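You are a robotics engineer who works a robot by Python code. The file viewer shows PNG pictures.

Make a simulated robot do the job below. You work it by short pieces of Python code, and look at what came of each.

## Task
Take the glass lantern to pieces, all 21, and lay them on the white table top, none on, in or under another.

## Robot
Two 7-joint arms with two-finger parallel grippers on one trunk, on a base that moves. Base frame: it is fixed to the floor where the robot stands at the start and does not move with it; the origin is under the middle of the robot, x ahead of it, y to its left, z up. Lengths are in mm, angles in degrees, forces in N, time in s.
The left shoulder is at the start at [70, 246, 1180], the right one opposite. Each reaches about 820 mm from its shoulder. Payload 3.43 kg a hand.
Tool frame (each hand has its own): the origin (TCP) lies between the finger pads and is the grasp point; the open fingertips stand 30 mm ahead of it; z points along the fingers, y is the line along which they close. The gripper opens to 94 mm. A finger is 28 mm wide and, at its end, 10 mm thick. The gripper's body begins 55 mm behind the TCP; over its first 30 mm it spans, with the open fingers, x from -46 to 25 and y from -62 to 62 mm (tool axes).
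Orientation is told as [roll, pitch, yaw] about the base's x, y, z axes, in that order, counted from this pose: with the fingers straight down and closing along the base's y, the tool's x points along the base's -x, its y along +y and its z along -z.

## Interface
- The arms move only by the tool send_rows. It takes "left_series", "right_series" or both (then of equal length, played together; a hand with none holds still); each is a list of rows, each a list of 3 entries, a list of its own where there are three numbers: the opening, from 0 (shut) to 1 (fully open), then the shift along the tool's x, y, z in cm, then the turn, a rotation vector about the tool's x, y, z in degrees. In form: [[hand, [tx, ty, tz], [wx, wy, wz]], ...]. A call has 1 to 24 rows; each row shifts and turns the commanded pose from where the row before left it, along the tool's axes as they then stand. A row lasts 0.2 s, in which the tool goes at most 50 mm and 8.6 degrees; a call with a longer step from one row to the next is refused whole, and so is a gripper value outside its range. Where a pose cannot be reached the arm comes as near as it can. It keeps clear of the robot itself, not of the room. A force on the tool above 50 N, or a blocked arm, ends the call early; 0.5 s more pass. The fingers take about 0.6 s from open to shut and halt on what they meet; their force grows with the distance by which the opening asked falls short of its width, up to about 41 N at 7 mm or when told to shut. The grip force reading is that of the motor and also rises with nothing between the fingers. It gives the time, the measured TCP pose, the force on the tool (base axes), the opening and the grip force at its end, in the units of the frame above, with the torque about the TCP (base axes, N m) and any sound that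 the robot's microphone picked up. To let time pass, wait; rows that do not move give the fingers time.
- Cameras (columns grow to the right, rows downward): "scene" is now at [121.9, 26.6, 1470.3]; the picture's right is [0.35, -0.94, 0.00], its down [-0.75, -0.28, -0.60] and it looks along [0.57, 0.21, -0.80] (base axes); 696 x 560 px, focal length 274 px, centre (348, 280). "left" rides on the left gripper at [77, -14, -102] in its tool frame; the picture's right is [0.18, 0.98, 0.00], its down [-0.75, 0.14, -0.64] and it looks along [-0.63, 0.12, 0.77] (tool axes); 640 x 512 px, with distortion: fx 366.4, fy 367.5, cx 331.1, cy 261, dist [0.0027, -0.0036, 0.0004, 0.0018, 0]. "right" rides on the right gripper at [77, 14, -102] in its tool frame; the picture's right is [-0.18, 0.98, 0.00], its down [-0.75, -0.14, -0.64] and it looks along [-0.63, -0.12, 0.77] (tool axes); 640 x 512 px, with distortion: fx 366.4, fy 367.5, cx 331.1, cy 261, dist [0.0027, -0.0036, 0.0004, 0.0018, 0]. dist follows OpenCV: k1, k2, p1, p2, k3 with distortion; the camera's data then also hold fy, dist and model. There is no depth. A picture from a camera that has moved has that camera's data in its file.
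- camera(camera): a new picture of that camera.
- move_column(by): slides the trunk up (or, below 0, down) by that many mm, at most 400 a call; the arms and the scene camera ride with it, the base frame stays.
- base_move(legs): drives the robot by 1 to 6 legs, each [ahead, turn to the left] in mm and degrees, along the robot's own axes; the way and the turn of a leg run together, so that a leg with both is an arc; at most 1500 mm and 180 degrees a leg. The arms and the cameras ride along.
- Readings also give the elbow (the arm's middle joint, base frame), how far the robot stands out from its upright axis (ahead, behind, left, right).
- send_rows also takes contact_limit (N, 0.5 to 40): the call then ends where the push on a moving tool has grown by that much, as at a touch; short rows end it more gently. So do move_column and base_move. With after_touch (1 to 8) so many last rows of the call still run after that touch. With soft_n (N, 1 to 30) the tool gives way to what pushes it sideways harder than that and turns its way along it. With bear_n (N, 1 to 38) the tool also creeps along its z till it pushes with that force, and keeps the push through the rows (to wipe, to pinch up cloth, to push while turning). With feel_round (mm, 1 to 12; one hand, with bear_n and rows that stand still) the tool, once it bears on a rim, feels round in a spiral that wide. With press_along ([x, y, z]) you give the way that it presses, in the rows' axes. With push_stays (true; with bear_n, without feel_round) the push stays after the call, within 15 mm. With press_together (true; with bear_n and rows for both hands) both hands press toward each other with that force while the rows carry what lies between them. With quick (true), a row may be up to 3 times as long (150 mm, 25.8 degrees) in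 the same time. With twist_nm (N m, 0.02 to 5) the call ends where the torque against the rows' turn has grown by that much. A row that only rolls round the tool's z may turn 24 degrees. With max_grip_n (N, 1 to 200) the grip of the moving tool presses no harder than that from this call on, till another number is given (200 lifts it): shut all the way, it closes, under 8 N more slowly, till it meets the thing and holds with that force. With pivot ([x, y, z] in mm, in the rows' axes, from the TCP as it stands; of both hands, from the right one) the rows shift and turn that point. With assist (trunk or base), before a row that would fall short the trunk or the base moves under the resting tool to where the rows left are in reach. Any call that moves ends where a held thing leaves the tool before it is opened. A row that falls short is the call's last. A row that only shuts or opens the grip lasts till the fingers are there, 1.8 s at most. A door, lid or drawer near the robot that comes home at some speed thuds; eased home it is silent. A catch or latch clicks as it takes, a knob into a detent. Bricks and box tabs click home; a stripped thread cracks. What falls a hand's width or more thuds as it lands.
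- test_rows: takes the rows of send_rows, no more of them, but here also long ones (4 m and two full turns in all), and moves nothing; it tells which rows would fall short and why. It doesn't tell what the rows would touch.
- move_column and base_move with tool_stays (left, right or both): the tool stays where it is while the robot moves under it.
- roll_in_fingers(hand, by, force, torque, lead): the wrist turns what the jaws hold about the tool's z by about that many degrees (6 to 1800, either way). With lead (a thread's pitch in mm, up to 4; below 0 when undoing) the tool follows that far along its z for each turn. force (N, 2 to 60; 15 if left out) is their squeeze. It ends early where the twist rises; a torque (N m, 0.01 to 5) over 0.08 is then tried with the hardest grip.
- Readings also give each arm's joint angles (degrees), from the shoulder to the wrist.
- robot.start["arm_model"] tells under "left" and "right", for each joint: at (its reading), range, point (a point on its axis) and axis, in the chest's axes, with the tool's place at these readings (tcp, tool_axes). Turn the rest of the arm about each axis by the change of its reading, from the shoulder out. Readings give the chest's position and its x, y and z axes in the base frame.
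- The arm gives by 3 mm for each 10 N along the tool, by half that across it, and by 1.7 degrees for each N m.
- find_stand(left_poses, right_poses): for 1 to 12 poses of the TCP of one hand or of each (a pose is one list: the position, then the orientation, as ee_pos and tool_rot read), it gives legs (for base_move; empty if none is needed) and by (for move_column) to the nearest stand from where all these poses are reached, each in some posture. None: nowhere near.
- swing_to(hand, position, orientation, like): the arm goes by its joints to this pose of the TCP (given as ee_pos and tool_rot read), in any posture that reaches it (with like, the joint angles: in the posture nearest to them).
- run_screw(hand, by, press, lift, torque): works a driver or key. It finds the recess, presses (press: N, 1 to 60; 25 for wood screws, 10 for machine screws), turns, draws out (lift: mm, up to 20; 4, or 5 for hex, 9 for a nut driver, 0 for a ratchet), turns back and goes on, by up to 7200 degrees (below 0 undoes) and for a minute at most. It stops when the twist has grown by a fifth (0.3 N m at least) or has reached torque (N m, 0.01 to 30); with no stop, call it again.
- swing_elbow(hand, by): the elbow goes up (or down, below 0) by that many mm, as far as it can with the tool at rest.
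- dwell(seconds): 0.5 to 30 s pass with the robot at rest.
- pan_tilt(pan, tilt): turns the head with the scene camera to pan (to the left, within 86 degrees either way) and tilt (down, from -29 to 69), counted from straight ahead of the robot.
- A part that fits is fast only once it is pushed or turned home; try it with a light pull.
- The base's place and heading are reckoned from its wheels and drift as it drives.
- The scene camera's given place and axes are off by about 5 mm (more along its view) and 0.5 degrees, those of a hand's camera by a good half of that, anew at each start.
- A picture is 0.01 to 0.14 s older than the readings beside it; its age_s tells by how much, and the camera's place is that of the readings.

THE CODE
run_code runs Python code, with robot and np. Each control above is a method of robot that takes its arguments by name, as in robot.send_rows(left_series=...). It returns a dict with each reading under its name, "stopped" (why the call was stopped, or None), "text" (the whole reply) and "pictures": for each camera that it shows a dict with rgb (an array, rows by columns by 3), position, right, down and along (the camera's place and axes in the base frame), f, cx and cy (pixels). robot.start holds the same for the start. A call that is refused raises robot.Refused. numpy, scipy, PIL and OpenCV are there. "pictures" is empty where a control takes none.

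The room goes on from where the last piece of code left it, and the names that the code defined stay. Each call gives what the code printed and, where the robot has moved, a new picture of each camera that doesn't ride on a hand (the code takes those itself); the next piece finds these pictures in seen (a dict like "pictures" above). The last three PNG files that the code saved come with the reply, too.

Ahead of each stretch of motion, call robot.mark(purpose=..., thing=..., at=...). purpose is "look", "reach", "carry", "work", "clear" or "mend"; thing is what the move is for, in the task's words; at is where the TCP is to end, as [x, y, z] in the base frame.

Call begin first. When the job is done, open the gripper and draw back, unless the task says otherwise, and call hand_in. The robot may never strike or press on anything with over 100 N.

Request:
begin()

```text
The code runs in /workdir/runs/start0.
clock: 0.0
left_ee_pos: [506.4, 298.6, 1225.9]
left_tool_rot: [-0.1, 0.0, -0.1]
left_wrist_force: [-0.6, 0.2, 0.5]
left_torque: [0.03, 0.01, -0.01]
left_width: 94.0
left_grip_force: 0.1
left_joint angles: [161.0, 29.7, 22.0, 86.0, -1.3, -104.0, 49.5]
left_elbow: [178.2, 381.2, 1415.1]
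right_ee_pos: [498.8, -123.8, 1215.7]
right_tool_rot: [0.1, 0.0, 0.0]
right_wrist_force: [-0.7, -0.1, 0.2]
right_torque: [-0.02, -0.06, -0.04]
right_width: 94.1
right_grip_force: 0.0
right_joint angles: [157.2, 10.4, 31.6, 85.4, 8.6, -96.1, 59.5]
right_elbow: [205.6, -282.4, 1436.4]
trunk travel left (down, up): [-760.0, 80.0]
robot x, y, heading: [4.7, 0.1, 0.0]
stands out: [566.0, 272.0, 454.0, 355.0]
chest position: [-0.1, -0.1, 1179.3]
chest axes: [[1.0, 0.0, -0.0001], [0.0, 1.0, -0.0001], [0.0001, 0.0001, 1.0]]
head pan, tilt: [20.3, 52.8]
at 0 s; pictures: scene
```

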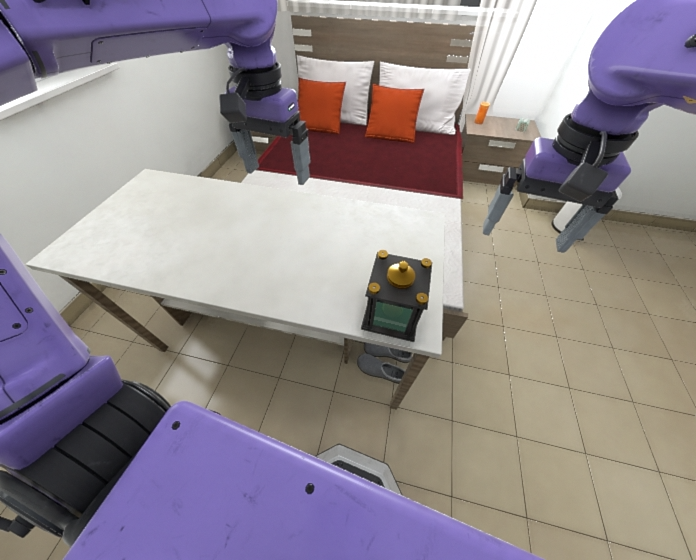

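```python
from PIL import Image
import cv2, json
print(robot.start.keys())
print({k:v for k,v in robot.start.items() if k not in('pictures','text')})
def save(p,name,crop=None,s=1):
    im=Image.fromarray(np.asarray(p['rgb']).astype(np.uint8))
    if crop: im=im.crop(crop)
    if s!=1: im=im.resize((int(im.width*s),int(im.height*s)),Image.LANCZOS)
    im.save(name)
P={}
for c in ['scene','left','right']:
    r=robot.camera(camera=c); P[c]=r['pictures'][c]
    print({k:v for k,v in P[c].items() if k!='rgb'})
save(P['scene'],'s.png',(330,220,470,380),6)
save(P['left'],'l.png');save(P['right'],'r.png')
```

```text
dict_keys(['stopped', 'text', 'clock', 'left_ee_pos', 'left_tool_rot', 'left_wrist_force', 'left_torque', 'left_width', 'left_grip_force', 'left_joint angles', 'left_elbow', 'right_ee_pos', 'right_tool_rot', 'right_wrist_force', 'right_torque', 'right_width', 'right_grip_force', 'right_joint angles', 'right_elbow', 'trunk travel left (down, up)', 'robot x, y, heading', 'stands out', 'chest position', 'chest axes', 'head pan, tilt', 'pictures', 'arm_model'])
{'stopped': None, 'clock': 0.0, 'left_ee_pos': [506.4, 298.6, 1225.9], 'left_tool_rot': [-0.1, 0.0, -0.1], 'left_wrist_force': [-0.6, 0.2, 0.5], 'left_torque': [0.03, 0.01, -0.01], 'left_width': 94.0, 'left_grip_force': 0.1, 'left_joint angles': [161.0, 29.7, 22.0, 86.0, -1.3, -104.0, 49.5], 'left_elbow': [178.2, 381.2, 1415.1], 'right_ee_pos': [498.8, -123.8, 1215.7], 'right_tool_rot': [0.1, 0.0, 0.0], 'right_wrist_force': [-0.7, -0.1, 0.2], 'right_torque': [-0.02, -0.06, -0.04], 'right_width': 94.1, 'right_grip_force': 0.0, 'right_joint angles': [157.2, 10.4, 31.6, 85.4, 8.6, -96.1, 59.5], 'right_elbow': [205.6, -282.4, 1436.4], 'trunk travel left (down, up)': [-760.0, 80.0], 'robot x, y, heading': [4.7, 0.1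, 0.0], 'stands out': [566.0, 272.0, 454.0, 355.0], 'chest position': [-0.1, -0.1, 1179.3], 'chest axes': [[1.0, 0.0, -0.0001], [0.0, 1.0, -0.0001], [0.0001, 0.0001, 1.0]], 'head pan, tilt': [20.3, 52.8], 'arm_model': {'left': {'at': [160.98, 29.69, 22.0, 86.03, -1.3, -103.98, 49.54], 'range': [[-66.0, 170.0], [-23.0, 147.0], [-147.0, 147.0], [2.0, 144.0], [-164.0, 164.0], [-164.0, 164.0], [-172.0, 172.0]], 'point': [[69.8, 177.0, 0.1], [69.8, 246.2, 0.1], [94.4, 289.2, 71.4], [179.6, 379.9, 234.2], [288.2, 364.2, 251.3], [505.2, 298.1, 235.5], [505.2, 298.1, 180.5]], 'axis': [[0.0, -1.0, -0.0001], [-0.9455, 0.0, 0.3257], [-0.283, -0.4952, -0.8214], [0.2047, 0.8055, -0.5562], [-0.9544, 0.2904, 0.0694], [-0.6588, -0.5622, 0.4999], [0.0002, -0.0008, 1.0]], 'slides': [False, False, False, False, False, False, False], 'tcp': [505.2, 298.3, 45.5], 'tool_axes': [[-1.0, 0.0001, 0.0002], [0.0001, 1.0, 0.0008], [-0.0002, 0.0008, -1.0]]}, 'right': {'at': [157.16, 10.44, 31.55, 85.43, 8.57, -96.09, 59.49], 'range': [[-66.0, 170.0], [-23.0, 147.0], [-147.0, 147.0], [2.0, 144.0], [-164.0, 164.0], [-164.0, 164.0], [-172.0, 172.0]], 'point': [[69.8, -177.2, 0.1], [69.8, -246.4, 0.1], [103.0, -262.1, 78.8], [204.7, -283.6, 255.3], [305.0, -236.8, 264.4], [498.3, -123.4, 225.7], [498.3, -123.4, 170.7]], 'axis': [[0.0, -1.0, -0.0001], [0.9217, 0.0, -0.388], [0.3816, -0.1813, 0.9064], [-0.4224, 0.838, 0.3454], [0.85, 0.4986, -0.1703], [0.7462, -0.4396, -0.5], [0.0003, 0.0002, -1.0]], 'slides': [False, False, False, False, False, False, False], 'tcp': [498.4, -123.4, 35.7], 'tool_axes': [[-1.0, 0.0001, -0.0003], [0.0001, 1.0, 0.0002], [0.0003, 0.0002, -1.0]]}}}
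{'position': array([ 121.9,   26.6, 1470.3]), 'right': array([ 0.3466, -0.938 ,  0.    ]), 'down': array([-0.7472, -0.2761, -0.6046]), 'along': array([ 0.5671,  0.2095, -0.7965]), 'f': 274.5, 'cx': 348.0, 'cy': 280.0, 'age_s': 0.087}
{'position': array([ 428.7,  283.3, 1327.1]), 'right': array([-1.847e-01,  9.828e-01,  5.000e-04]), 'down': array([0.7539, 0.1414, 0.6416]), 'along': array([ 0.6305,  0.1189, -0.767 ]), 'f': 366.4, 'cx': 331.1, 'cy': 261.0, 'fy': 367.5, 'dist': array([ 0.0027, -0.0036,  0.0004,  0.0018,  0.    ]), 'model': 'radial', 'age_s': 0.092}
{'position': array([ 420.5, -108.6, 1316.2]), 'right': array([ 1.844e-01,  9.829e-01, -8.000e-04]), 'down': array([ 0.7538, -0.1408,  0.6418]), 'along': array([ 0.6308, -0.119 , -0.7669]), 'f': 366.4, 'cx': 331.1, 'cy': 261.0, 'fy': 367.5, 'dist': array([ 0.0027, -0.0036,  0.0004,  0.0018,  0.    ]), 'model': 'radial', 'age_s': 0.095}
at 0 s; pictures: s.png, l.png, r.png
```

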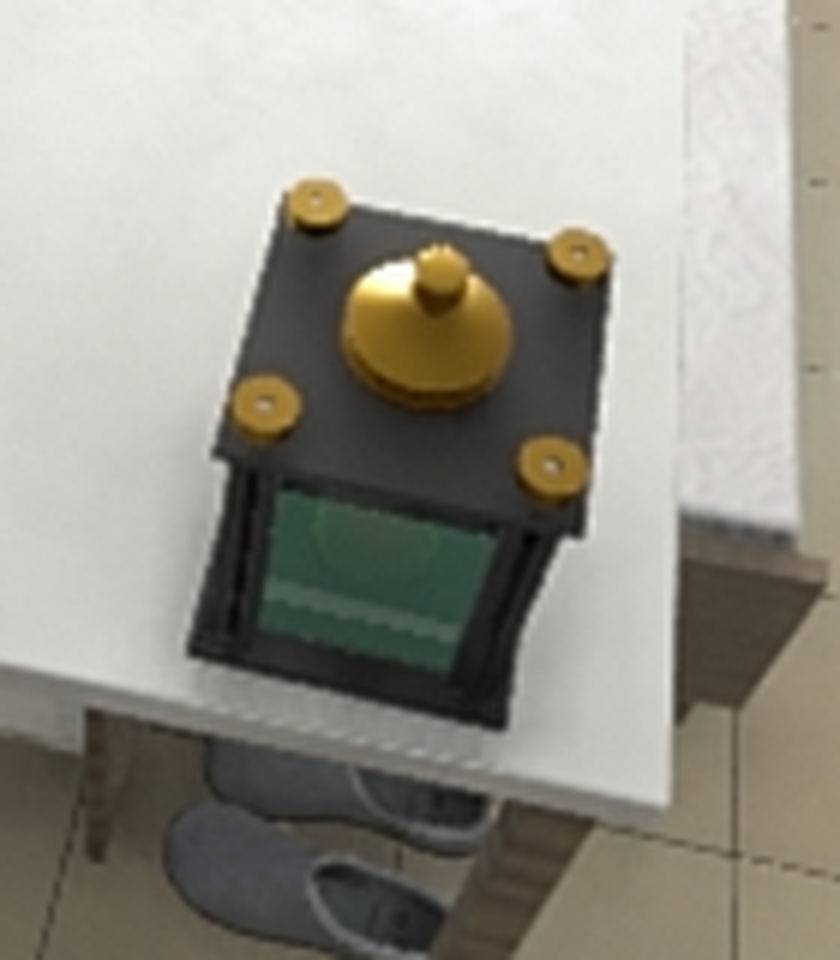

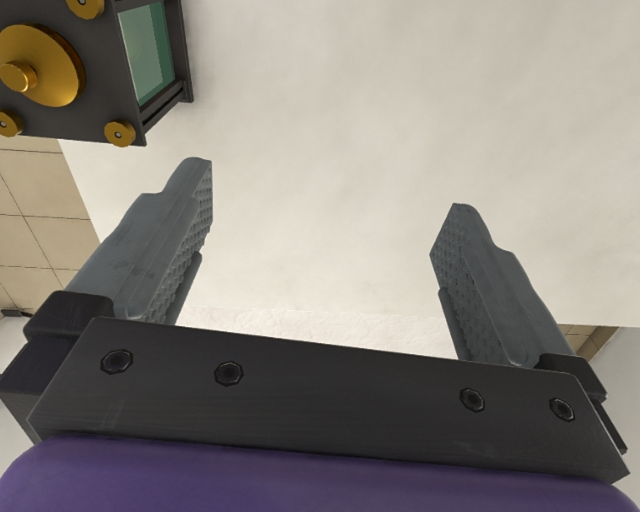

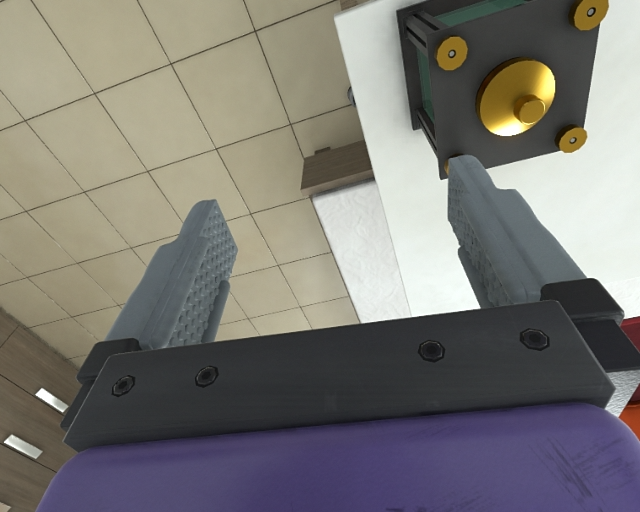

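```python
save(P['left'],'l.png',(0,0,220,170),5);save(P['right'],'r.png',(380,0,630,200),4.5)
save(P['scene'],'s.png',(0,140,480,420),2.5)
```

```text
at 0 s; pictures: l.png, r.png, s.png
```

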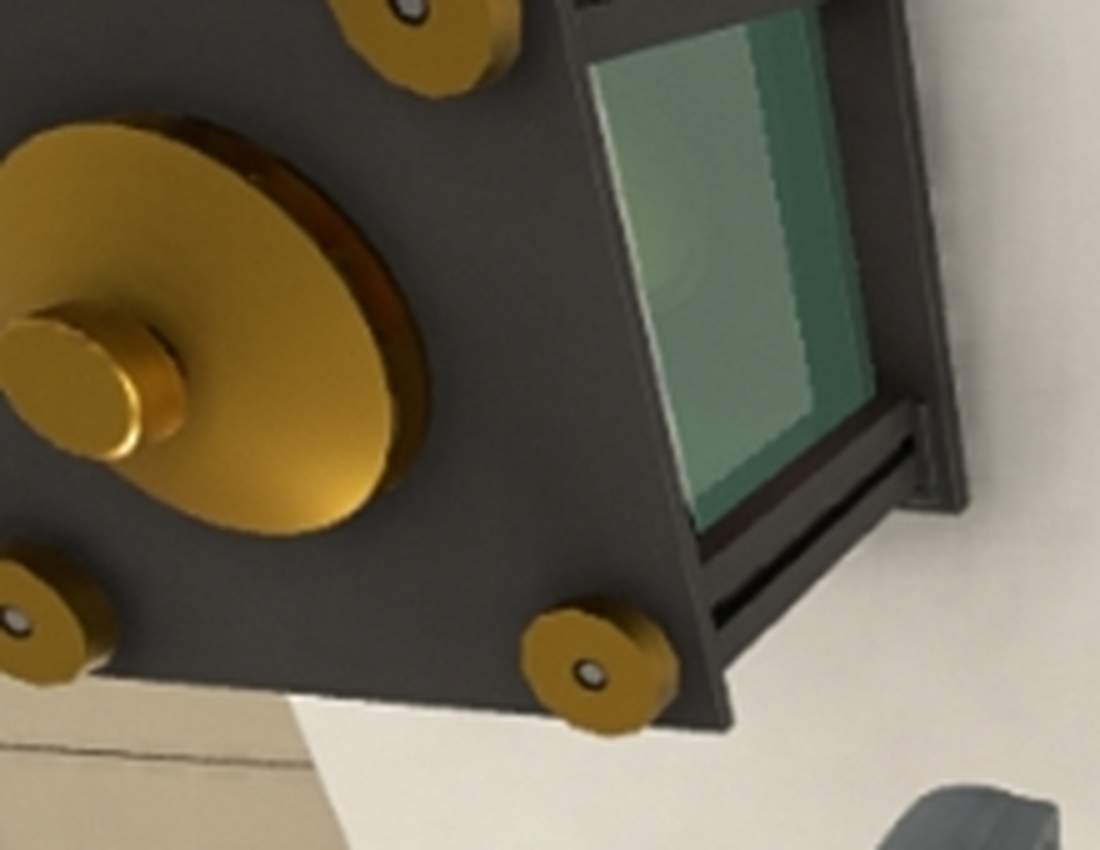

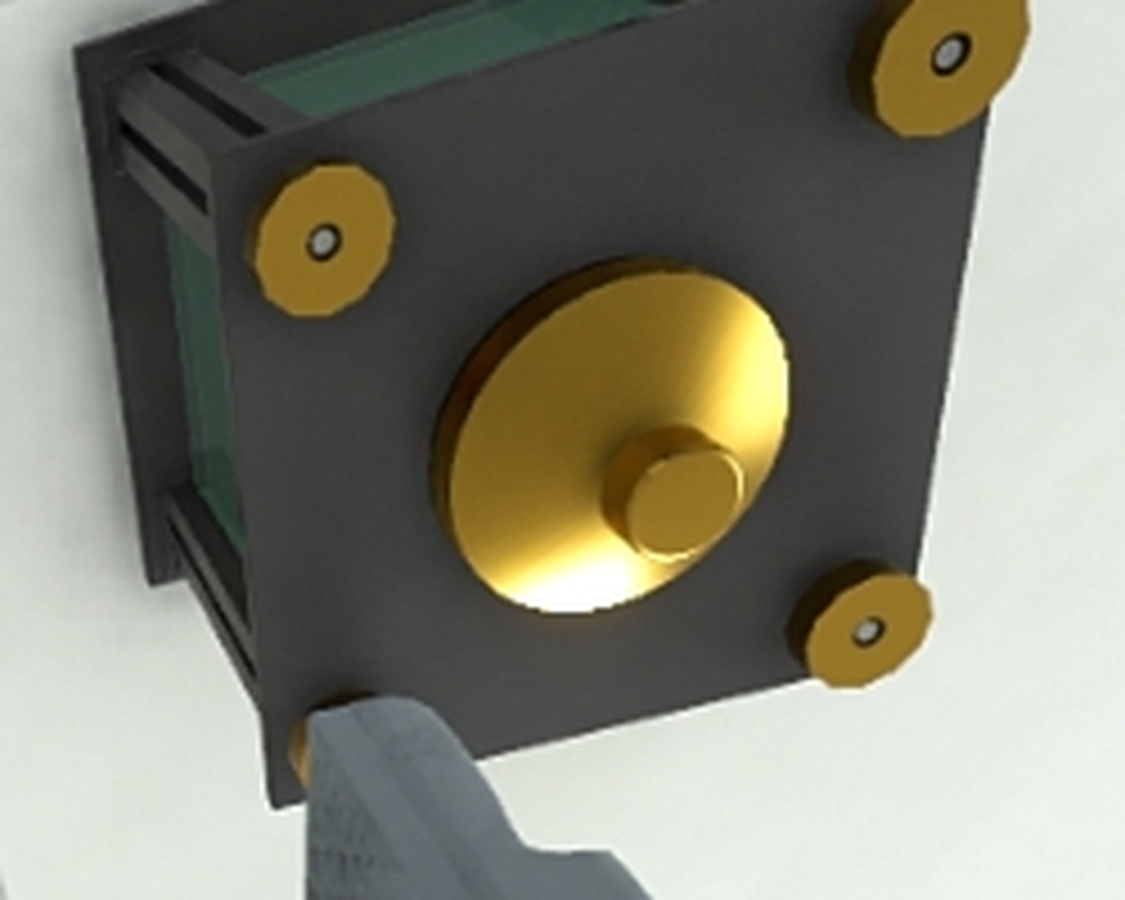

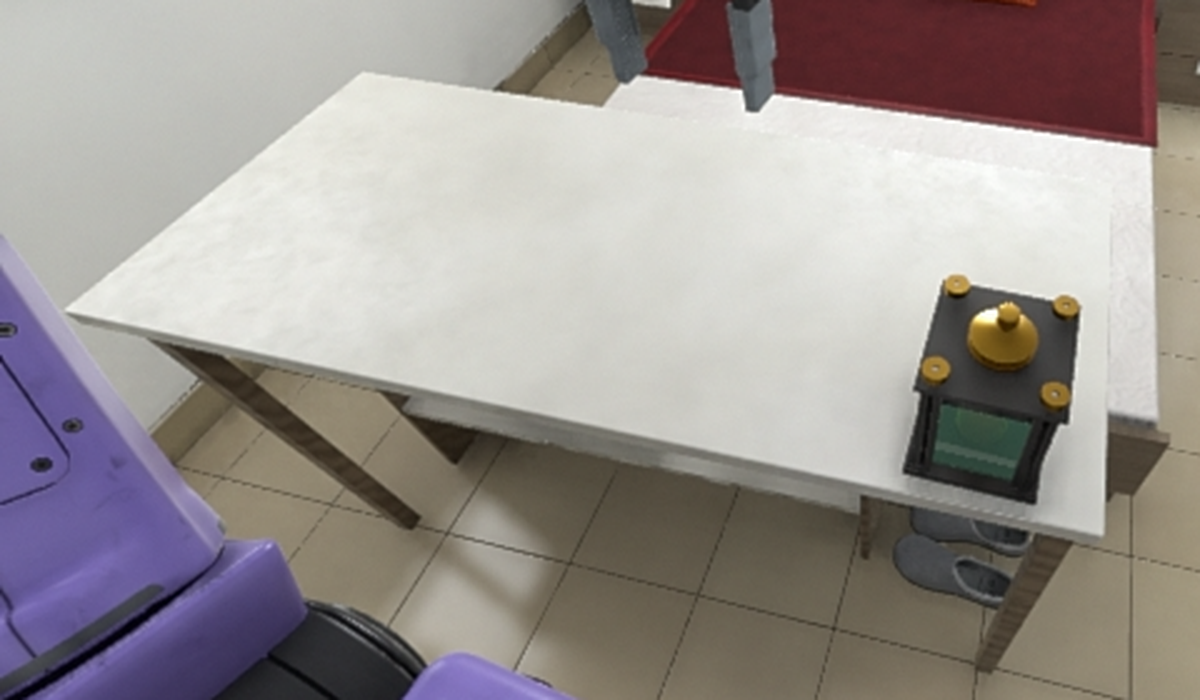

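```python
def ray(p,u,v):
    fx=p['f'];fy=p.get('fy',fx)
    if 'dist' in p:
        K=np.array([[fx,0,p['cx']],[0,fy,p['cy']],[0,0,1]])
        x,y=cv2.undistortPoints(np.array([[[u,v]]],float),K,np.array(p['dist'],float))[0,0]
    else: x=(u-p['cx'])/fx;y=(v-p['cy'])/fy
    d=np.array(p['along'])+x*np.array(p['right'])+y*np.array(p['down'])
    return np.array(p['position'],float),d/np.linalg.norm(d)
def proj(p,X):
    X=np.atleast_2d(np.array(X,float))-np.array(p['position'])
    c=np.stack([X@np.array(p['right']),X@np.array(p['down']),X@np.array(p['along'])],1)
    fx=p['f'];fy=p.get('fy',fx)
    K=np.array([[fx,0,p['cx']],[0,fy,p['cy']],[0,0,1]])
    o,_=cv2.projectPoints(c,np.zeros(3),np.zeros(3),K,np.array(p.get('dist',np.zeros(5)),float))
    return o[:,0]
def tri(obs):
    A=np.zeros((3,3));b=np.zeros(3);R=[]
    for p,u,v in obs:
        o,d=ray(p,u,v);M=np.eye(3)-np.outer(d,d);A+=M;b+=M@o;R.append((o,M))
    X=np.linalg.solve(A,b)
    return X.round(1),[round(float(np.linalg.norm(M@(X-o))),1) for o,M in R]
def onz(p,u,v,z):
    o,d=ray(p,u,v);return (o+d*(z-o[2])/d[2]).round(1)
S=lambda x,y:(P['scene'],330+x/6-.5,220+y/6-.5)
L=lambda x,y:(P['left'],x/5-.5,y/5-.5)
Rr=lambda x,y:(P['right'],380+x/4.5-.5,y/4.5-.5)
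print('nut near right',tri([S(552,466),Rr(323,241)]))
print('nut near left',tri([S(265,404),Rr(950,53),L(409,4)]))
print('nut far left',tri([S(316,201),Rr(867,630),L(591,674)]))
print('nut far right',tri([S(578,253),L(15,621)]))
print('knob',tri([S(441,268),Rr(683,503),L(68,388)]))
print('roof far left',tri([S(285,192),L(722,729)]))
print('roof near right',tri([S(583,532),Rr(215,157)]))
print('roof far right',tri([S(612,256),Rr(276,808)]))
print('base near right',tri([S(505,724),Rr(76,48)]))
print('table near right',tri([S(668,806),(P['right'],335,15)]))
```

```text
nut near right (array([510.1, -12.7, 939.7]), [2.3, 2.3])
nut near left (array([492.3,  92.5, 960.1]), [7.9, 3.2, 5.5])
nut far left (array([601.9, 102.6, 960.2]), [9.0, 3.5, 6.2])
nut far right (array([604. ,  -1.4, 969.9]), [6.8, 6.8])
knob (array([551.5,  42.9, 995.3]), [8.4, 3.9, 5.4])
roof far left (array([610.4, 122.3, 952.8]), [6.6, 6.6])
roof near right (array([493.8, -31. , 926.5]), [2.6, 2.6])
roof far right (array([650.1, -16.7, 914.4]), [1.2, 1.2])
base near right (array([491.4, -34.8, 759.8]), [4.4, 4.4])
table near right (array([ 482.1, -112.6,  752.7]), [3.4, 3.4])
at 0 s; pictures: none, as the robot has not moved
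```

```python
print('nut near left',tri([Rr(950,53),L(409,4)]))
print('nut far left',tri([Rr(867,630),L(591,674)]))
print('knob',tri([Rr(683,503),L(68,388)]))
for z in (960,):
  for n,o in [('NR',Rr(323,241)),('NL',Rr(950,53)),('FL',Rr(867,630)),('NL',L(409,4)),('FL',L(591,674)),('FR',L(15,621)),('sNR',S(552,466)),('sNL',S(265,404)),('sFL',S(316,201)),('sFR',S(578,253))]:
    print(n,onz(*o,z))
for z in (945,):
  for n,o in [('NR',Rr(215,157)),('FR',Rr(276,808)),('FL',L(722,729))]: print('roof',n,onz(*o,z))
for z in (750,770,790):
  print(z)
  for n,o in [('NR',Rr(76,48)),('FR',Rr(148,587)),('FL',L(962,510)),('sNR',S(505,724)),('sNL',S(190,655))]: print('base',n,onz(*o,z))
  for u,v in [(27,264),(145,169),(441.5,351),(444,213)]: print('table',onz(P['scene'],u,v,z))
  print(onz(P['right'],335,15,z),onz(P['right'],409,310,z),onz(P['left'],60,140,z),onz(P['left'],98,240,z),onz(P['left'],600,326,z))
```

```text
nut near left (array([493.9,  88.2, 962.9]), [0.3, 0.3])
nut far left (array([603.3,  97.9, 962.9]), [1.2, 1.2])
knob (array([552.8,  38.2, 997.4]), [0.6, 0.6])
NR [504.  -19.8 960. ]
NL [494.2  89.8 960. ]
FL [603.4  99.3 960. ]
NL [494.7  86.6 960. ]
FL [606.1  96.1 960. ]
FR [615.8 -15.6 960. ]
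sNR [496.9  -9.4 960. ]
sNL [487.2  98.9 960. ]
sFL [595.3 109.6 960. ]
sFR [6.046e+02 9.000e-01 9.600e+02]
roof NR [489.  -36.8 945. ]
roof FR [631.8 -24.5 945. ]
roof FL [620.7 114.1 945. ]
750
base NR [490.6 -37.5 750. ]
base FR [649.6 -24.  750. ]
base FL [634.6 108.4 750. ]
base sNR [498.9 -31.9 750. ]
base sNL [481.6 118.7 750. ]
table [ 316.2 1277.9  750. ]
table [ 921.7 1350.8  750. ]
table [ 493.7 -110.5  750. ]
table [1088.4  -30.2  750. ]
[ 481.  -115.7  750. ] [1060.4  -49.7  750. ] [ 734.3 -104.5  750. ] [934.7 -87.3 750. ] [ 983.4 1044.2  750. ]
770
base NR [488.1 -40.  770. ]
base FR [641.5 -27.  770. ]
base FL [627.4 114.5 770. ]
base sNR [488.4 -30.2 770. ]
base sNL [471.6 116.1 770. ]
table [ 310.8 1243.2  770. ]
table [ 899.5 1314.   770. ]
table [ 483.4 -106.7  770. ]
table [1061.5  -28.6  770. ]
[ 478.9 -115.5  770. ] [1037.8  -51.8  770. ] [723.7 -91.1 770. ] [917.2 -74.4 770. ] [ 964.2 1017.8  770. ]
790
base NR [485.6 -42.6 790. ]
base FR [633.4 -30.  790. ]
base FL [620.3 120.5 790. ]
base sNR [478.  -28.6 790. ]
base sNL [461.6 113.6 790. ]
table [ 305.4 1208.4  790. ]
table [ 877.3 1277.3  790. ]
table [ 473.1 -102.9  790. ]
table [1034.7  -27.   790. ]
[ 476.7 -115.2  790. ] [1015.2  -53.9  790. ] [713.1 -77.6 790. ] [899.6 -61.6 790. ] [945.  991.4 790. ]
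at 0 s; pictures: none, as the robot has not moved
```

```python
from scipy.spatial.transform import Rotation as Rot, Slerp
R0=np.diag([-1.,1,-1])
def RPY(r,p,y): return Rot.from_euler('xyz',[r,p,y],degrees=True).as_matrix()@R0
def toRPY(R): return Rot.from_matrix(R@R0).as_euler('xyz',degrees=True)
def Rax(z,y):
    z=np.array(z,float);z/=np.linalg.norm(z);y=np.array(y,float);y-=z*(y@z);y/=np.linalg.norm(y)
    return np.stack([np.cross(y,z),y,z],1)
ST=dict(robot.start)
def upd(r):
    ST.update({k:v for k,v in r.items() if k!='pictures'});return r
def pose(h): return np.array(ST[h+'_ee_pos'],float),RPY(*ST[h+'_tool_rot'])
def rel(p,R,p2,R2,g): return [float(g),list(map(float,R.T@(np.array(p2)-p)/10)),list(map(float,Rot.from_matrix(R.T@R2).as_rotvec(degrees=True)))]
def test(h,wps):
    p,R=pose(h);rows=[]
    for w in wps:
        rows.append(rel(p,R,w[0],w[1],1));p,R=np.array(w[0],float),w[1]
    r=robot.test_rows(**{h+'_series':rows});return r['text']
# robot-frame tests for a stand with the table edge 300 ahead and lantern at (385,-60)
for y in (130,250,370,490):
  for yaw in (90,-90):
    Rg=RPY(0,0,yaw);Rf=Rot.from_euler('y',-90,degrees=True).as_matrix()@Rg
    print(y,yaw,test('left',[([330,-60,1000],Rg),([330,-60,950],Rg),([330,-60,1130],Rg),([300,y+50,1000],Rg),([270,y,850],Rf),([270,y,778],Rf)]))
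```

```text
130 90 left hand would fall short: row 2, 4, 5, 6 (row 2: the arm would meet the robot's body; short by 18.0 mm and 0.0 degrees; another posture of the arm reaches the last pose; with assist the robot looks for a place from which the rows are in reach)
130 -90 left hand would fall short: row 4, 5, 6 (row 4: joint 4 at its end (1 is at the shoulder); short by 36.0 mm and 0.0 degrees; another posture of the arm reaches the last pose; with assist the robot looks for a place from which the rows are in reach)
250 90 left hand would fall short: row 2, 4, 5, 6 (row 2: the arm would meet the robot's body; short by 18.0 mm and 0.0 degrees; another posture of the arm reaches the last pose; with assist the robot looks for a place from which the rows are in reach)
250 -90 left hand would fall short: row 4, 5, 6 (row 4: joint 4 at its end (1 is at the shoulder); short by 127.0 mm and 0.0 degrees; another posture of the arm reaches the last pose; with assist the robot looks for a place from which the rows are in reach)
370 90 left hand would fall short: row 2, 4, 5, 6 (row 2: the arm would meet the robot's body; short by 18.0 mm and 0.0 degrees; another posture of the arm reaches the last pose; with assist the robot looks for a place from which the rows are in reach)
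370 -90 left hand would fall short: row 4, 5, 6 (row 4: joint 4 at its end (1 is at the shoulder); short by 212.0 mm and 0.0 degrees; another posture of the arm reaches the last pose; with assist the robot looks for a place from which the rows are in reach)
490 90 left hand would fall short: row 2, 4, 5, 6 (row 2: the arm would meet the robot's body; short by 18.0 mm and 0.0 degrees; another posture of the arm reaches the last pose; with assist the robot looks for a place from which the rows are in reach)
490 -90 left hand would fall short: row 5, 6 (row 5: joint 2, 7 at its end (1 is at the shoulder); short by 54.0 mm and 31.0 degrees; another posture of the arm reaches the last pose; with assist the robot looks for a place from which the rows are in reach)
at 0 s; pictures: scene
```

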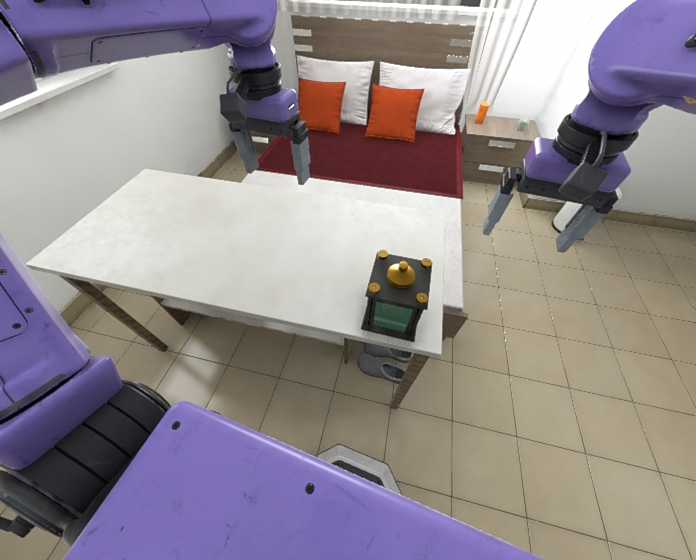

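```python
AM=robot.start['arm_model']
def rodr(a,t):
    K=np.array([[0,-a[2],a[1]],[a[2],0,-a[0]],[-a[1],a[0],0]]);return np.eye(3)+np.sin(t)*K+(1-np.cos(t))*K@K
AMn={h:dict(at=np.array(m['at']),pt=np.array(m['point']),ax=np.array([np.array(a)/np.linalg.norm(a) for a in m['axis']]),tcp=np.array(m['tcp']),R=np.array(m['tool_axes']).T,rng=np.array(m['range'])) for h,m in AM.items()}
def fk(h,q):
    m=AMn[h];R=np.eye(3);t=np.zeros(3);pts=[];axs=[]
    for i in range(7):
        pts.append(R@m['pt'][i]+t);axs.append(R@m['ax'][i])
        Ri=rodr(m['ax'][i],np.radians(q[i]-m['at'][i]));ti=m['pt'][i]-Ri@m['pt'][i]
        t=R@ti+t;R=R@Ri
    return R@m['tcp']+t,R@m['R'],np.array(pts),np.array(axs)
for q4 in (2,20,40,60,90,120,144):
    q=AMn['left']['at'].copy();q[3]=q4;p,R,pts,axs=fk('left',q);print(q4,np.linalg.norm(pts[5]-pts[1]).round())
for q6 in (0,60,120,164):
    q=AMn['left']['at'].copy();q[5]=q6;p,R,pts,axs=fk('left',q);print(q6,np.degrees(np.arccos(-axs[4]@R[:,2])).round())
print(fk('left',np.zeros(7)))
Rg=RPY(0,0,0)
for x in (250,300,350,400,450):
    for y in (-100,0,100):
        print(x,y,test('left',[([450,y,1000],Rg),([x,y,1000],Rg),([x,y,810],Rg)])[:150])
```

```text
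2 625.0
20 625.0
40 607.0
60 571.0
90 484.0
120 365.0
144 253.0
code6:16: RuntimeWarning: invalid value encountered in arccos
  q=AMn['left']['at'].copy();q[5]=q6;p,R,pts,axs=fk('left',q);print(q6,np.degrees(np.arccos(-axs[4]@R[:,2])).round())
0 nan
60 51.0
120 97.0
164 118.0
(array([  69.88487542,  246.37392458, -813.86757879]), array([[-1.00000002e+00, -6.12256205e-05,  1.14212686e-04],
       [-6.10418646e-05,  1.00000030e+00,  2.07663093e-04],
       [-1.14305329e-04,  2.07676098e-04, -1.00000031e+00]]), array([[ 6.98000000e+01,  1.77000000e+02,  1.00000000e-01],
       [ 6.97977448e+01,  2.46199999e+02,  1.13462202e-01],
       [ 6.97798138e+01,  2.46213496e+02, -8.67073273e+01],
       [ 4.01136145e+01,  2.46184188e+02, -2.89461577e+02],
       [ 6.97988414e+01,  2.46272851e+02, -3.96473910e+02],
       [ 6.97955707e+01,  2.46262641e+02, -6.23867511e+02],
       [ 6.98424715e+01,  2.46253886e+02, -6.78867491e+02]]), array([[ 0.00000000e+00, -9.99999995e-01, -9.99999995e-05],
       [ 9.99999976e-01,  3.25473373e-05,  2.18363926e-04],
       [-1.71843111e-04, -6.84665047e-05,  9.99999983e-01],
       [-1.02771394e-04,  9.99999988e-01,  1.17426377e-04],
       [-2.20459281e-04, -1.66206139e-04,  9.99999962e-01],
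       [-3.83815102e-05, -8.66001481e-01,  5.00041432e-01],
       [-1.14212648e-04, -2.07663023e-04,  9.99999972e-01]]))
250 -100 left hand would fall short: row 1, 2 (row 1: the arm would meet the other arm; short by 92.0 mm and 0.0 degrees; another posture of the arm reaches th
250 0 every row is in reach
250 100 left hand would fall short: row 2, 3 (row 2: joint 4 at its end (1 is at the shoulder); short by 28.0 mm and 0.0 degrees; another posture of the arm r
300 -100 left hand would fall short: row 1, 2, 3 (row 1: the arm would meet the other arm; short by 92.0 mm and 0.0 degrees; another posture of the arm reaches
300 0 every row is in reach
300 100 every row is in reach
350 -100 left hand would fall short: row 1, 2, 3 (row 1: the arm would meet the other arm; short by 92.0 mm and 0.0 degrees; another posture of the arm reaches
350 0 every row is in reach
350 100 every row is in reach
400 -100 left hand would fall short: row 1, 2, 3 (row 1: the arm would meet the other arm; short by 92.0 mm and 0.0 degrees; another posture of the arm reaches
400 0 every row is in reach
400 100 every row is in reach
450 -100 left hand would fall short: row 1, 2, 3 (row 1: the arm would meet the other arm; short by 92.0 mm and 0.0 degrees; another posture of the arm reaches
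450 0 every row is in reach
450 100 every row is in reach
at 0 s; pictures: scene
```

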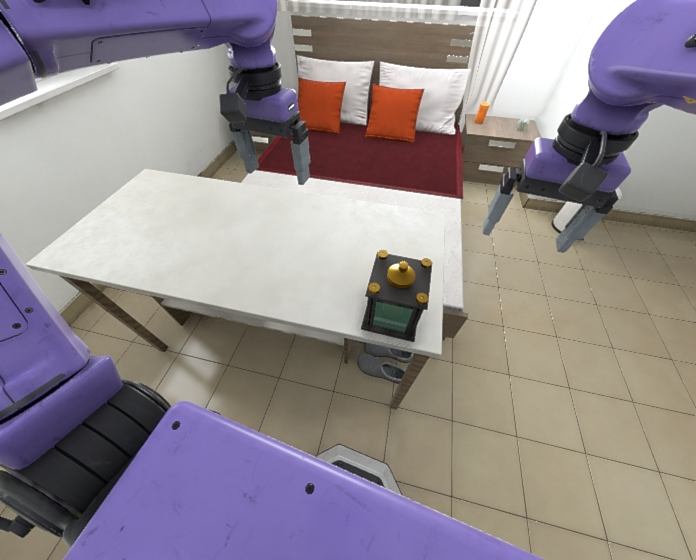

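```python
robot.mark(purpose="reach",thing="glass lantern",at=[617,364,1226])
r=upd(robot.base_move(legs=[[150,6.7]]));print(r['text'])
def snap(*cs):
    out=[]
    for c in cs:
        P[c]=upd(robot.camera(camera=c))['pictures'][c];out.append(P[c])
    return out if len(out)>1 else out[0]
P0=dict(P)
snap('scene','left','right');P1=dict(P)
save(P['left'],'l.png');save(P['right'],'r.png')
u,v=proj(P['scene'],[553,39,880])[0];print(u,v)
save(P['scene'],'s.png',(int(u)-70,int(v)-70,int(u)+70,int(v)+70),6)
```

```text
clock: 2.2
left_ee_pos: [616.1, 363.3, 1226.9]
left_tool_rot: [0.2, 0.0, 6.6]
left_wrist_force: [-0.1, -1.0, -0.3]
left_torque: [0.01, -0.04, 0.01]
left_width: 94.0
left_grip_force: 0.0
left_joint angles: [161.0, 29.7, 22.0, 86.0, -1.2, -104.0, 49.5]
left_elbow: [281.4, 406.8, 1412.8]
right_ee_pos: [658.0, -56.2, 1216.5]
right_tool_rot: [-0.1, 0.0, 6.9]
right_wrist_force: [-0.4, 0.4, 0.1]
right_torque: [0.01, 0.02, 0.02]
right_width: 94.1
right_grip_force: 0.0
right_joint angles: [157.2, 10.4, 31.5, 85.4, 8.6, -96.1, 59.5]
right_elbow: [385.8, -246.5, 1432.9]
trunk travel left (down, up): [-760.0, 80.0]
robot x, y, heading: [149.3, 7.8, 7.1]
stands out: [565.0, 272.0, 454.0, 355.0]
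chest position: [147.9, 8.7, 1180.2]
chest axes: [[0.9932, 0.1165, 0.0007], [-0.1165, 0.9932, 0.0003], [-0.0007, -0.0004, 1.0]]
head pan, tilt: [20.3, 52.8]
409.35625237733575 349.4775637627614
at 2 s; pictures: scene, l.png, r.png, s.png
```

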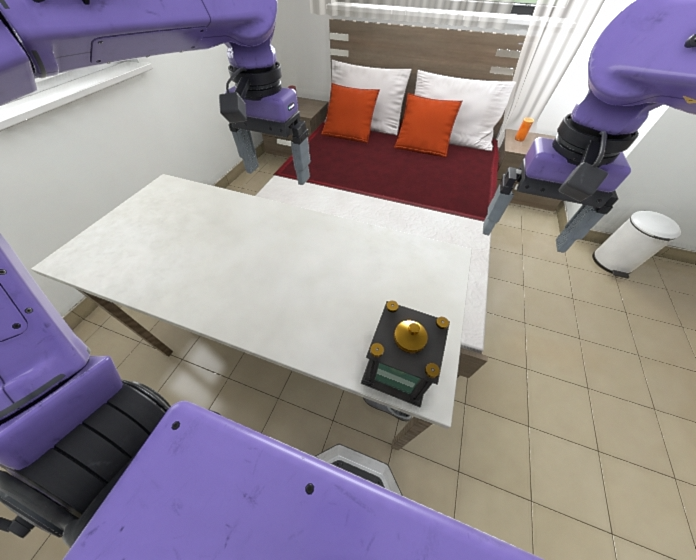

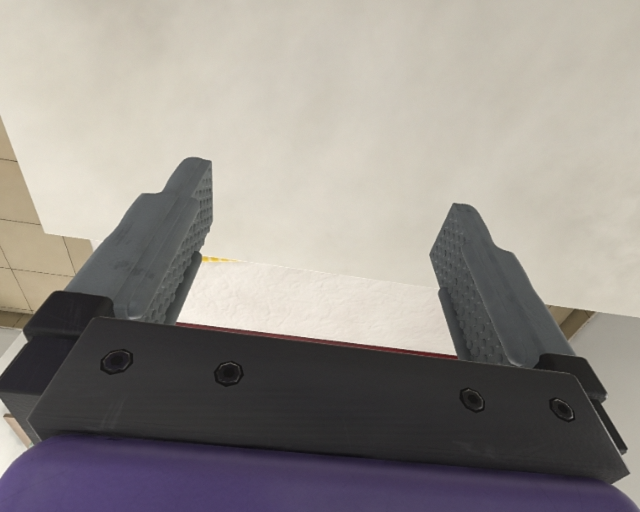

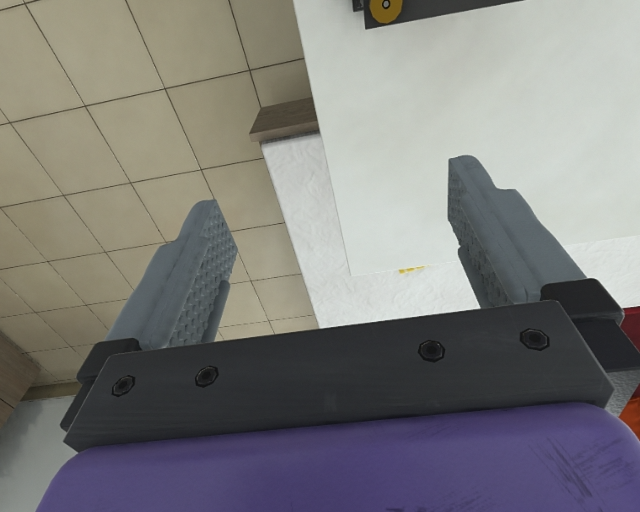

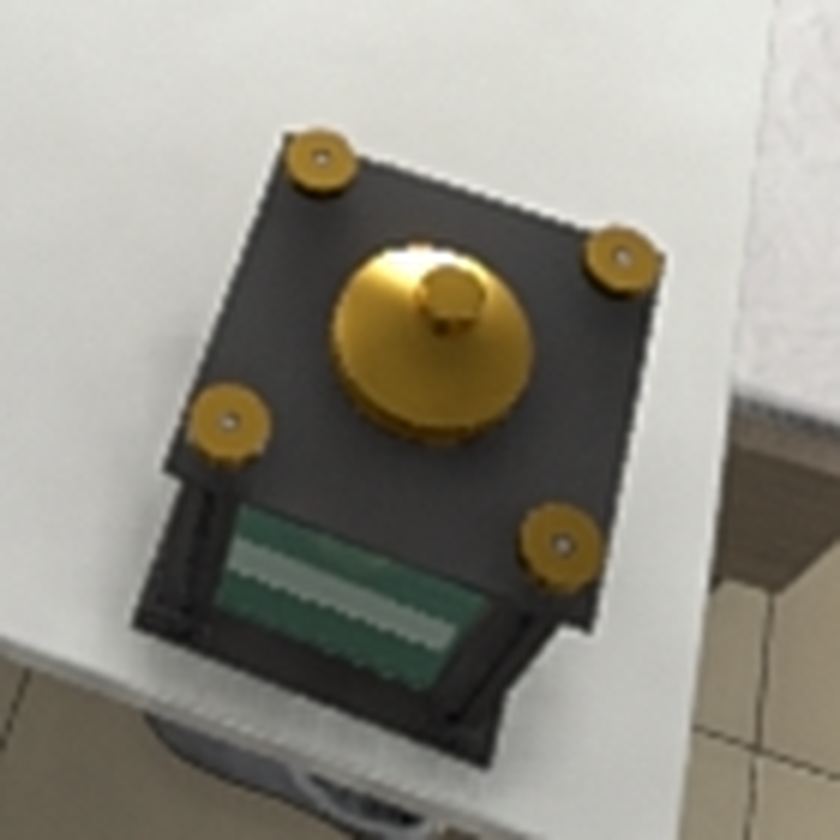

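```python
print(tri([(P['left'],47,234),(P['right'],350.5,276)]))
print(tri([(P0['left'],2.5,123.7),(P['right'],386,4)]))
for z in (775,785):
  for u,v in [(32,269),(163,174),(451,425)]: print('table',onz(P['scene'],u,v,z))
CH=np.array([147.9,8.7,0]);HD=6.69
RZ=lambda a:Rot.from_euler('z',a,degrees=True).as_matrix()
RA=lambda ax,a:Rot.from_rotvec(np.array(ax,float)/np.linalg.norm(ax)*a,degrees=True).as_matrix()
def W(x,y,z): return CH+RZ(HD)@np.array([x,y,z],float)
def B(p): return (RZ(-HD)@(np.array(p,float)-CH)).round(1)
G={'left':1.,'right':1.}
def plan(h,wps,v=40,w=7.5,blend=25,start=None,g0=None):
    """wps: list of (pos,R or None,opening or None); returns list of poses along a corner-rounded path"""
    p,R=start if start is not None else pose(h)
    ps=[np.array(p,float)];Rs=[R];gs=[G[h] if g0 is None else g0]
    for wp in wps:
        ps.append(np.array(wp[0],float));Rs.append(wp[1] if len(wp)>1 and wp[1] is not None else Rs[-1]);gs.append(wp[2] if len(wp)>2 and wp[2] is not None else gs[-1])
    T=[0]
    for i in range(len(wps)):
        a=np.degrees(Rot.from_matrix(Rs[i].T@Rs[i+1]).magnitude())
        vv=wps[i][3] if len(wps[i])>3 else v
        T.append(T[-1]+max(np.linalg.norm(ps[i+1]-ps[i])/vv,a/w,1e-3))
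    T=np.array(T);ps=np.array(ps);sl=Slerp(T,Rot.from_matrix(Rs))
    n=int(np.ceil(T[-1]+0.9));wt=np.ones(n)
    if n>2: wt[0]=wt[-1]=0.55
    ts=np.minimum(np.cumsum(wt)/wt.sum()*T[-1],T[-1])
    lin=lambda t:np.array([np.interp(t,T,ps[:,k]) for k in range(3)])
    out=[]
    for t in ts:
        q=lin(t)
        for i in range(1,len(T)-1):
            l0=np.linalg.norm(ps[i]-ps[i-1]);l1=np.linalg.norm(ps[i+1]-ps[i])
            if min(l0,l1)<1 or blend<=0: continue
            d=min(min(blend/l0,.45)*(T[i]-T[i-1]),min(blend/l1,.45)*(T[i+1]-T[i]))
            if abs(t-T[i])<d:
                s=(t-T[i]+d)/(2*d);q=(1-s)**2*lin(T[i]-d)+2*s*(1-s)*ps[i]+s*s*lin(T[i]+d)
        out.append((q,sl(t).as_matrix(),float(np.interp(t,T,gs))))
    return out
def torows(h,path):
    p,R=pose(h);rows=[]
    for q,Q,g in path: rows.append(rel(p,R,q,Q,min(1,max(0,g))));p,R=q,Q
    return rows
def brief(h):
    return f"t={ST['clock']} {h} p={ST[h+'_ee_pos']} rot={ST[h+'_tool_rot']} F={ST[h+'_wrist_force']} T={ST[h+'_torque']} w={ST[h+'_width']} g={ST[h+'_grip_force']} q={ST[h+'_joint angles']} stop={ST['stopped']}"+''.join(' | '+l for l in ST['text'].split('\n') if 'sound' in l.lower() or 'heard' in l.lower())
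def run(h,path,quiet=False,**kw):
    rows=torows(h,path)
    k=int(np.ceil(len(rows)/24));n=int(np.ceil(len(rows)/k))
    for i in range(0,len(rows),n):
        r=upd(robot.send_rows(**{h+'_series':rows[i:i+n]},**kw));G[h]=rows[i:i+n][-1][0]
        if r['stopped']: break
    if not quiet or r['stopped']: print(brief(h))
    return r
def go(h,wps,v=40,w=7.5,blend=25,**kw): return run(h,plan(h,wps,v,w,blend),**kw)
def grip(h,g,n=1,**kw):
    r=upd(robot.send_rows(**{h+'_series':[[g,[0,0,0],[0,0,0]]]*n},**kw));G[h]=g;print(brief(h));return r
def mark(purpose,thing,at): robot.mark(purpose=purpose,thing=thing,at=[float(round(a,1)) for a in at])
for yaw in (-40,5):
  Rg=RPY(0,0,yaw)
  print(test('left',[([553,39,1100],Rg),([553,39,1010],Rg),([553,39,1070],Rg),(W(400,700,1000),RPY(0,0,30)),(W(400,700,830),RPY(0,0,30))]))
```

```text
(array([1075. ,  -44.9,  776.1]), [0.2, 0.2])
(array([613.2,  -9.8, 966.8]), [0.9, 0.9])
table [ 307.3 1233.9  775. ]
table [ 894.1 1303.8  775. ]
table [ 474.8 -107.2  775. ]
table [ 306.7 1216.9  785. ]
table [ 885.  1285.8  785. ]
table [ 471.8 -105.   785. ]
every row is in reach
every row is in reach
at 2 s; pictures: scene
```

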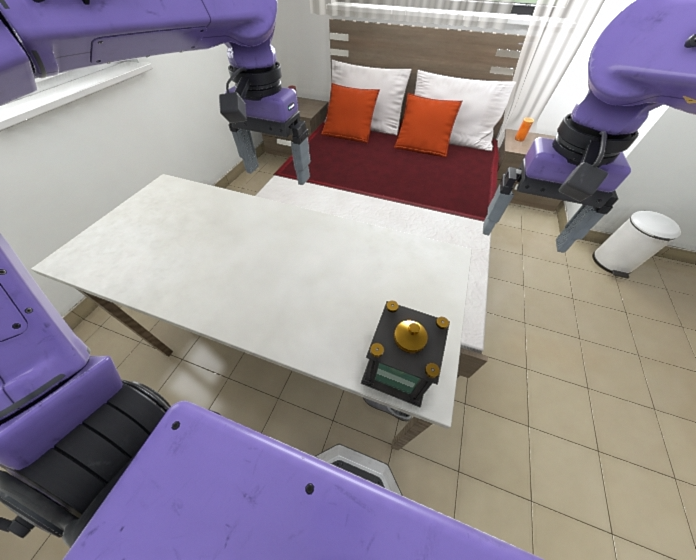

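```python
TZ=776
mark('reach','lantern cap',[553,38,1012])
go('right',[([560,32,1110],RPY(0,0,20),.55),([553,38,1065],None,.55)])
p=snap('right');P2=p;save(p,'r.png',None,2)
print(proj(p,[[552.8,38.2,997.4],[603.3,97.9,963],[613,-11,963]]))
```

```text
t=4.3 right p=[554.9, 38.2, 1065.3] rot=[0.2, 0.2, 20.0] F=[0.3, 0.5, -0.2] T=[-0.02, 0.02, -0.01] w=51.2 g=0.0 q=[153.9, 1.2, 40.8, 108.6, -4.6, -63.0, 54.4] stop=None
[[329.35746397 160.24766219]
 [406.00168103 222.93792236]
 [239.80795627 212.53685056]]
at 4 s; pictures: scene, r.png
```

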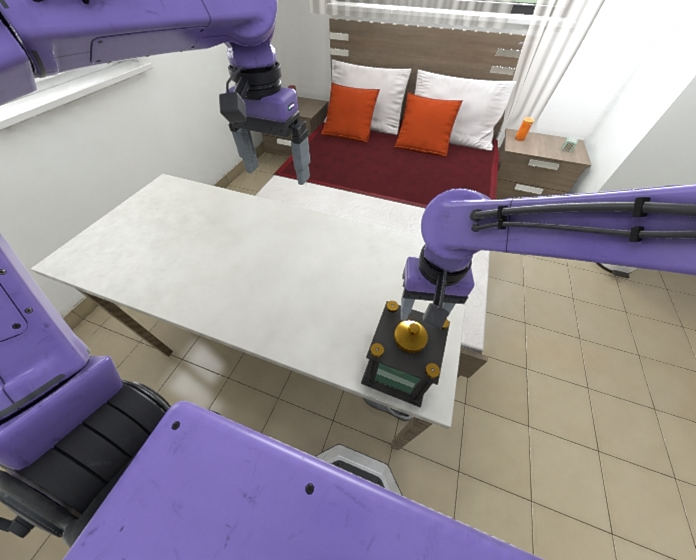

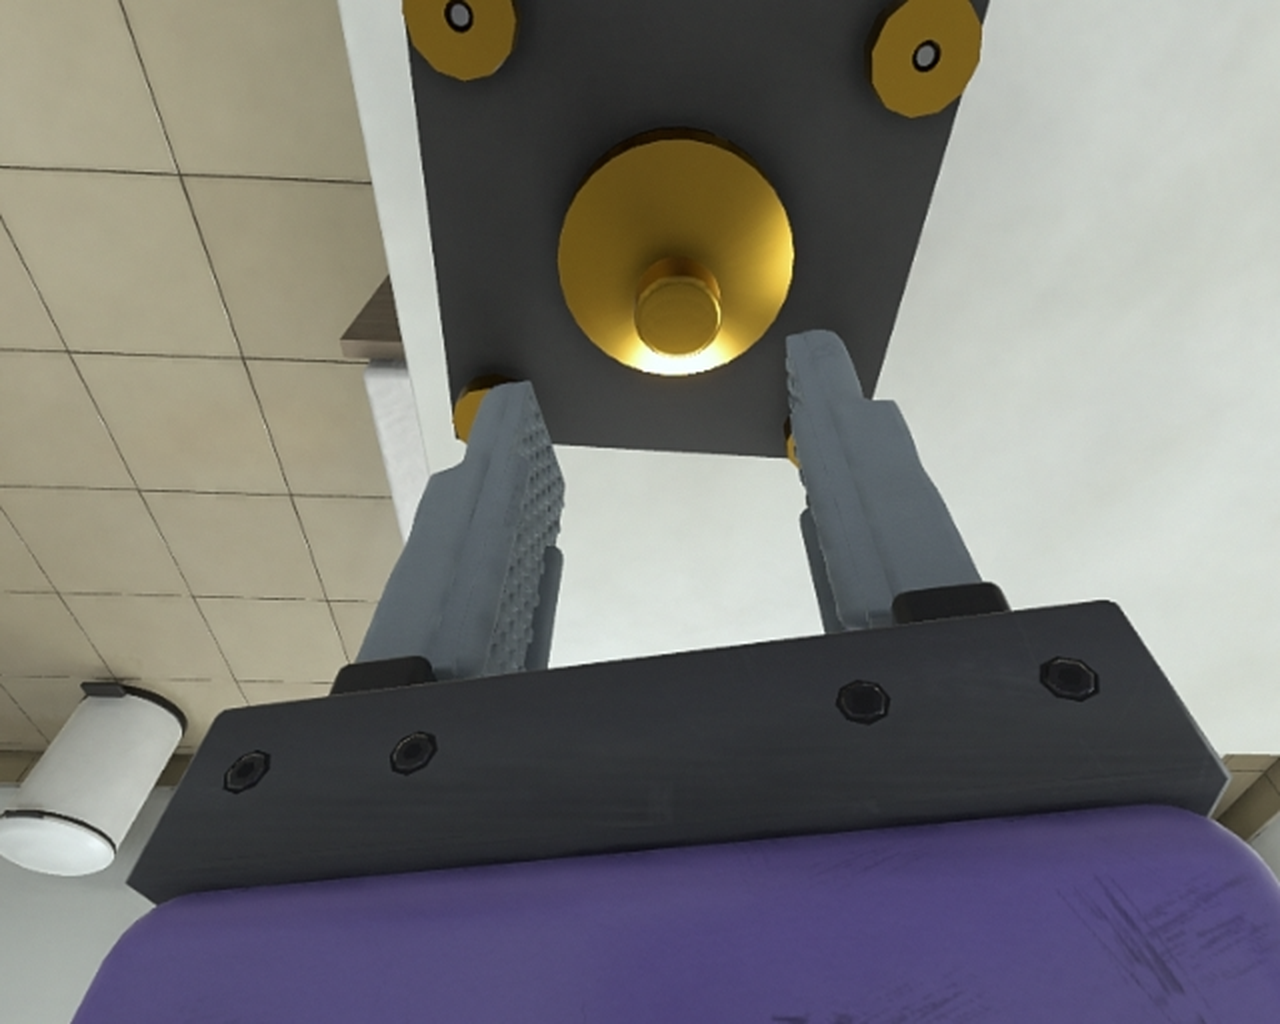

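```python
def tool2px(h,p,X):
    t,R=pose(h);return proj(p,t+np.atleast_2d(X)@R.T).round(1)
for w in (94,51.2):
    print(tool2px('right',P2,[[sx*12,sy*w/2,30] for sy in(-1,1) for sx in (1,-1)]))
def mosaic(items,name,s=6,cols=2):
    ims=[Image.fromarray(np.asarray(p['rgb']).astype(np.uint8)).crop(c) for p,c in items]
    w=max(i.width for i in ims)*s;h=max(i.height for i in ims)*s
    M=Image.new('RGB',(w*cols,h*((len(ims)+cols-1)//cols)))
    for k,i in enumerate(ims): M.paste(i.resize((i.width*s,i.height*s),Image.LANCZOS),((k%cols)*w,(k//cols)*h))
    M.save(name)
mosaic([(P1['right'],(170,170,270,270)),(P1['right'],(410,140,510,240)),(P2,(220,170,320,270)),(P2,(360,150,460,250))],'m.png',5)
mosaic([(P1['left'],(150,140,250,240)),(P1['left'],(400,180,500,280))],'m2.png',5)
print(tool2px('left',P1['left'],[[sx*12,sy*47,30] for sy in(-1,1) for sx in (1,-1)]))
```

```text
[[209.5 197.5]
 [230.5 243.9]
 [445.7 157. ]
 [444.9 210.8]]
[[260.  188.8]
 [276.6 236.8]
 [388.5 166.8]
 [393.2 218.8]]
[[213.7 157.4]
 [214.7 210.8]
 [448.6 197.5]
 [427.9 243.7]]
at 4 s; pictures: m.png, m2.png
```

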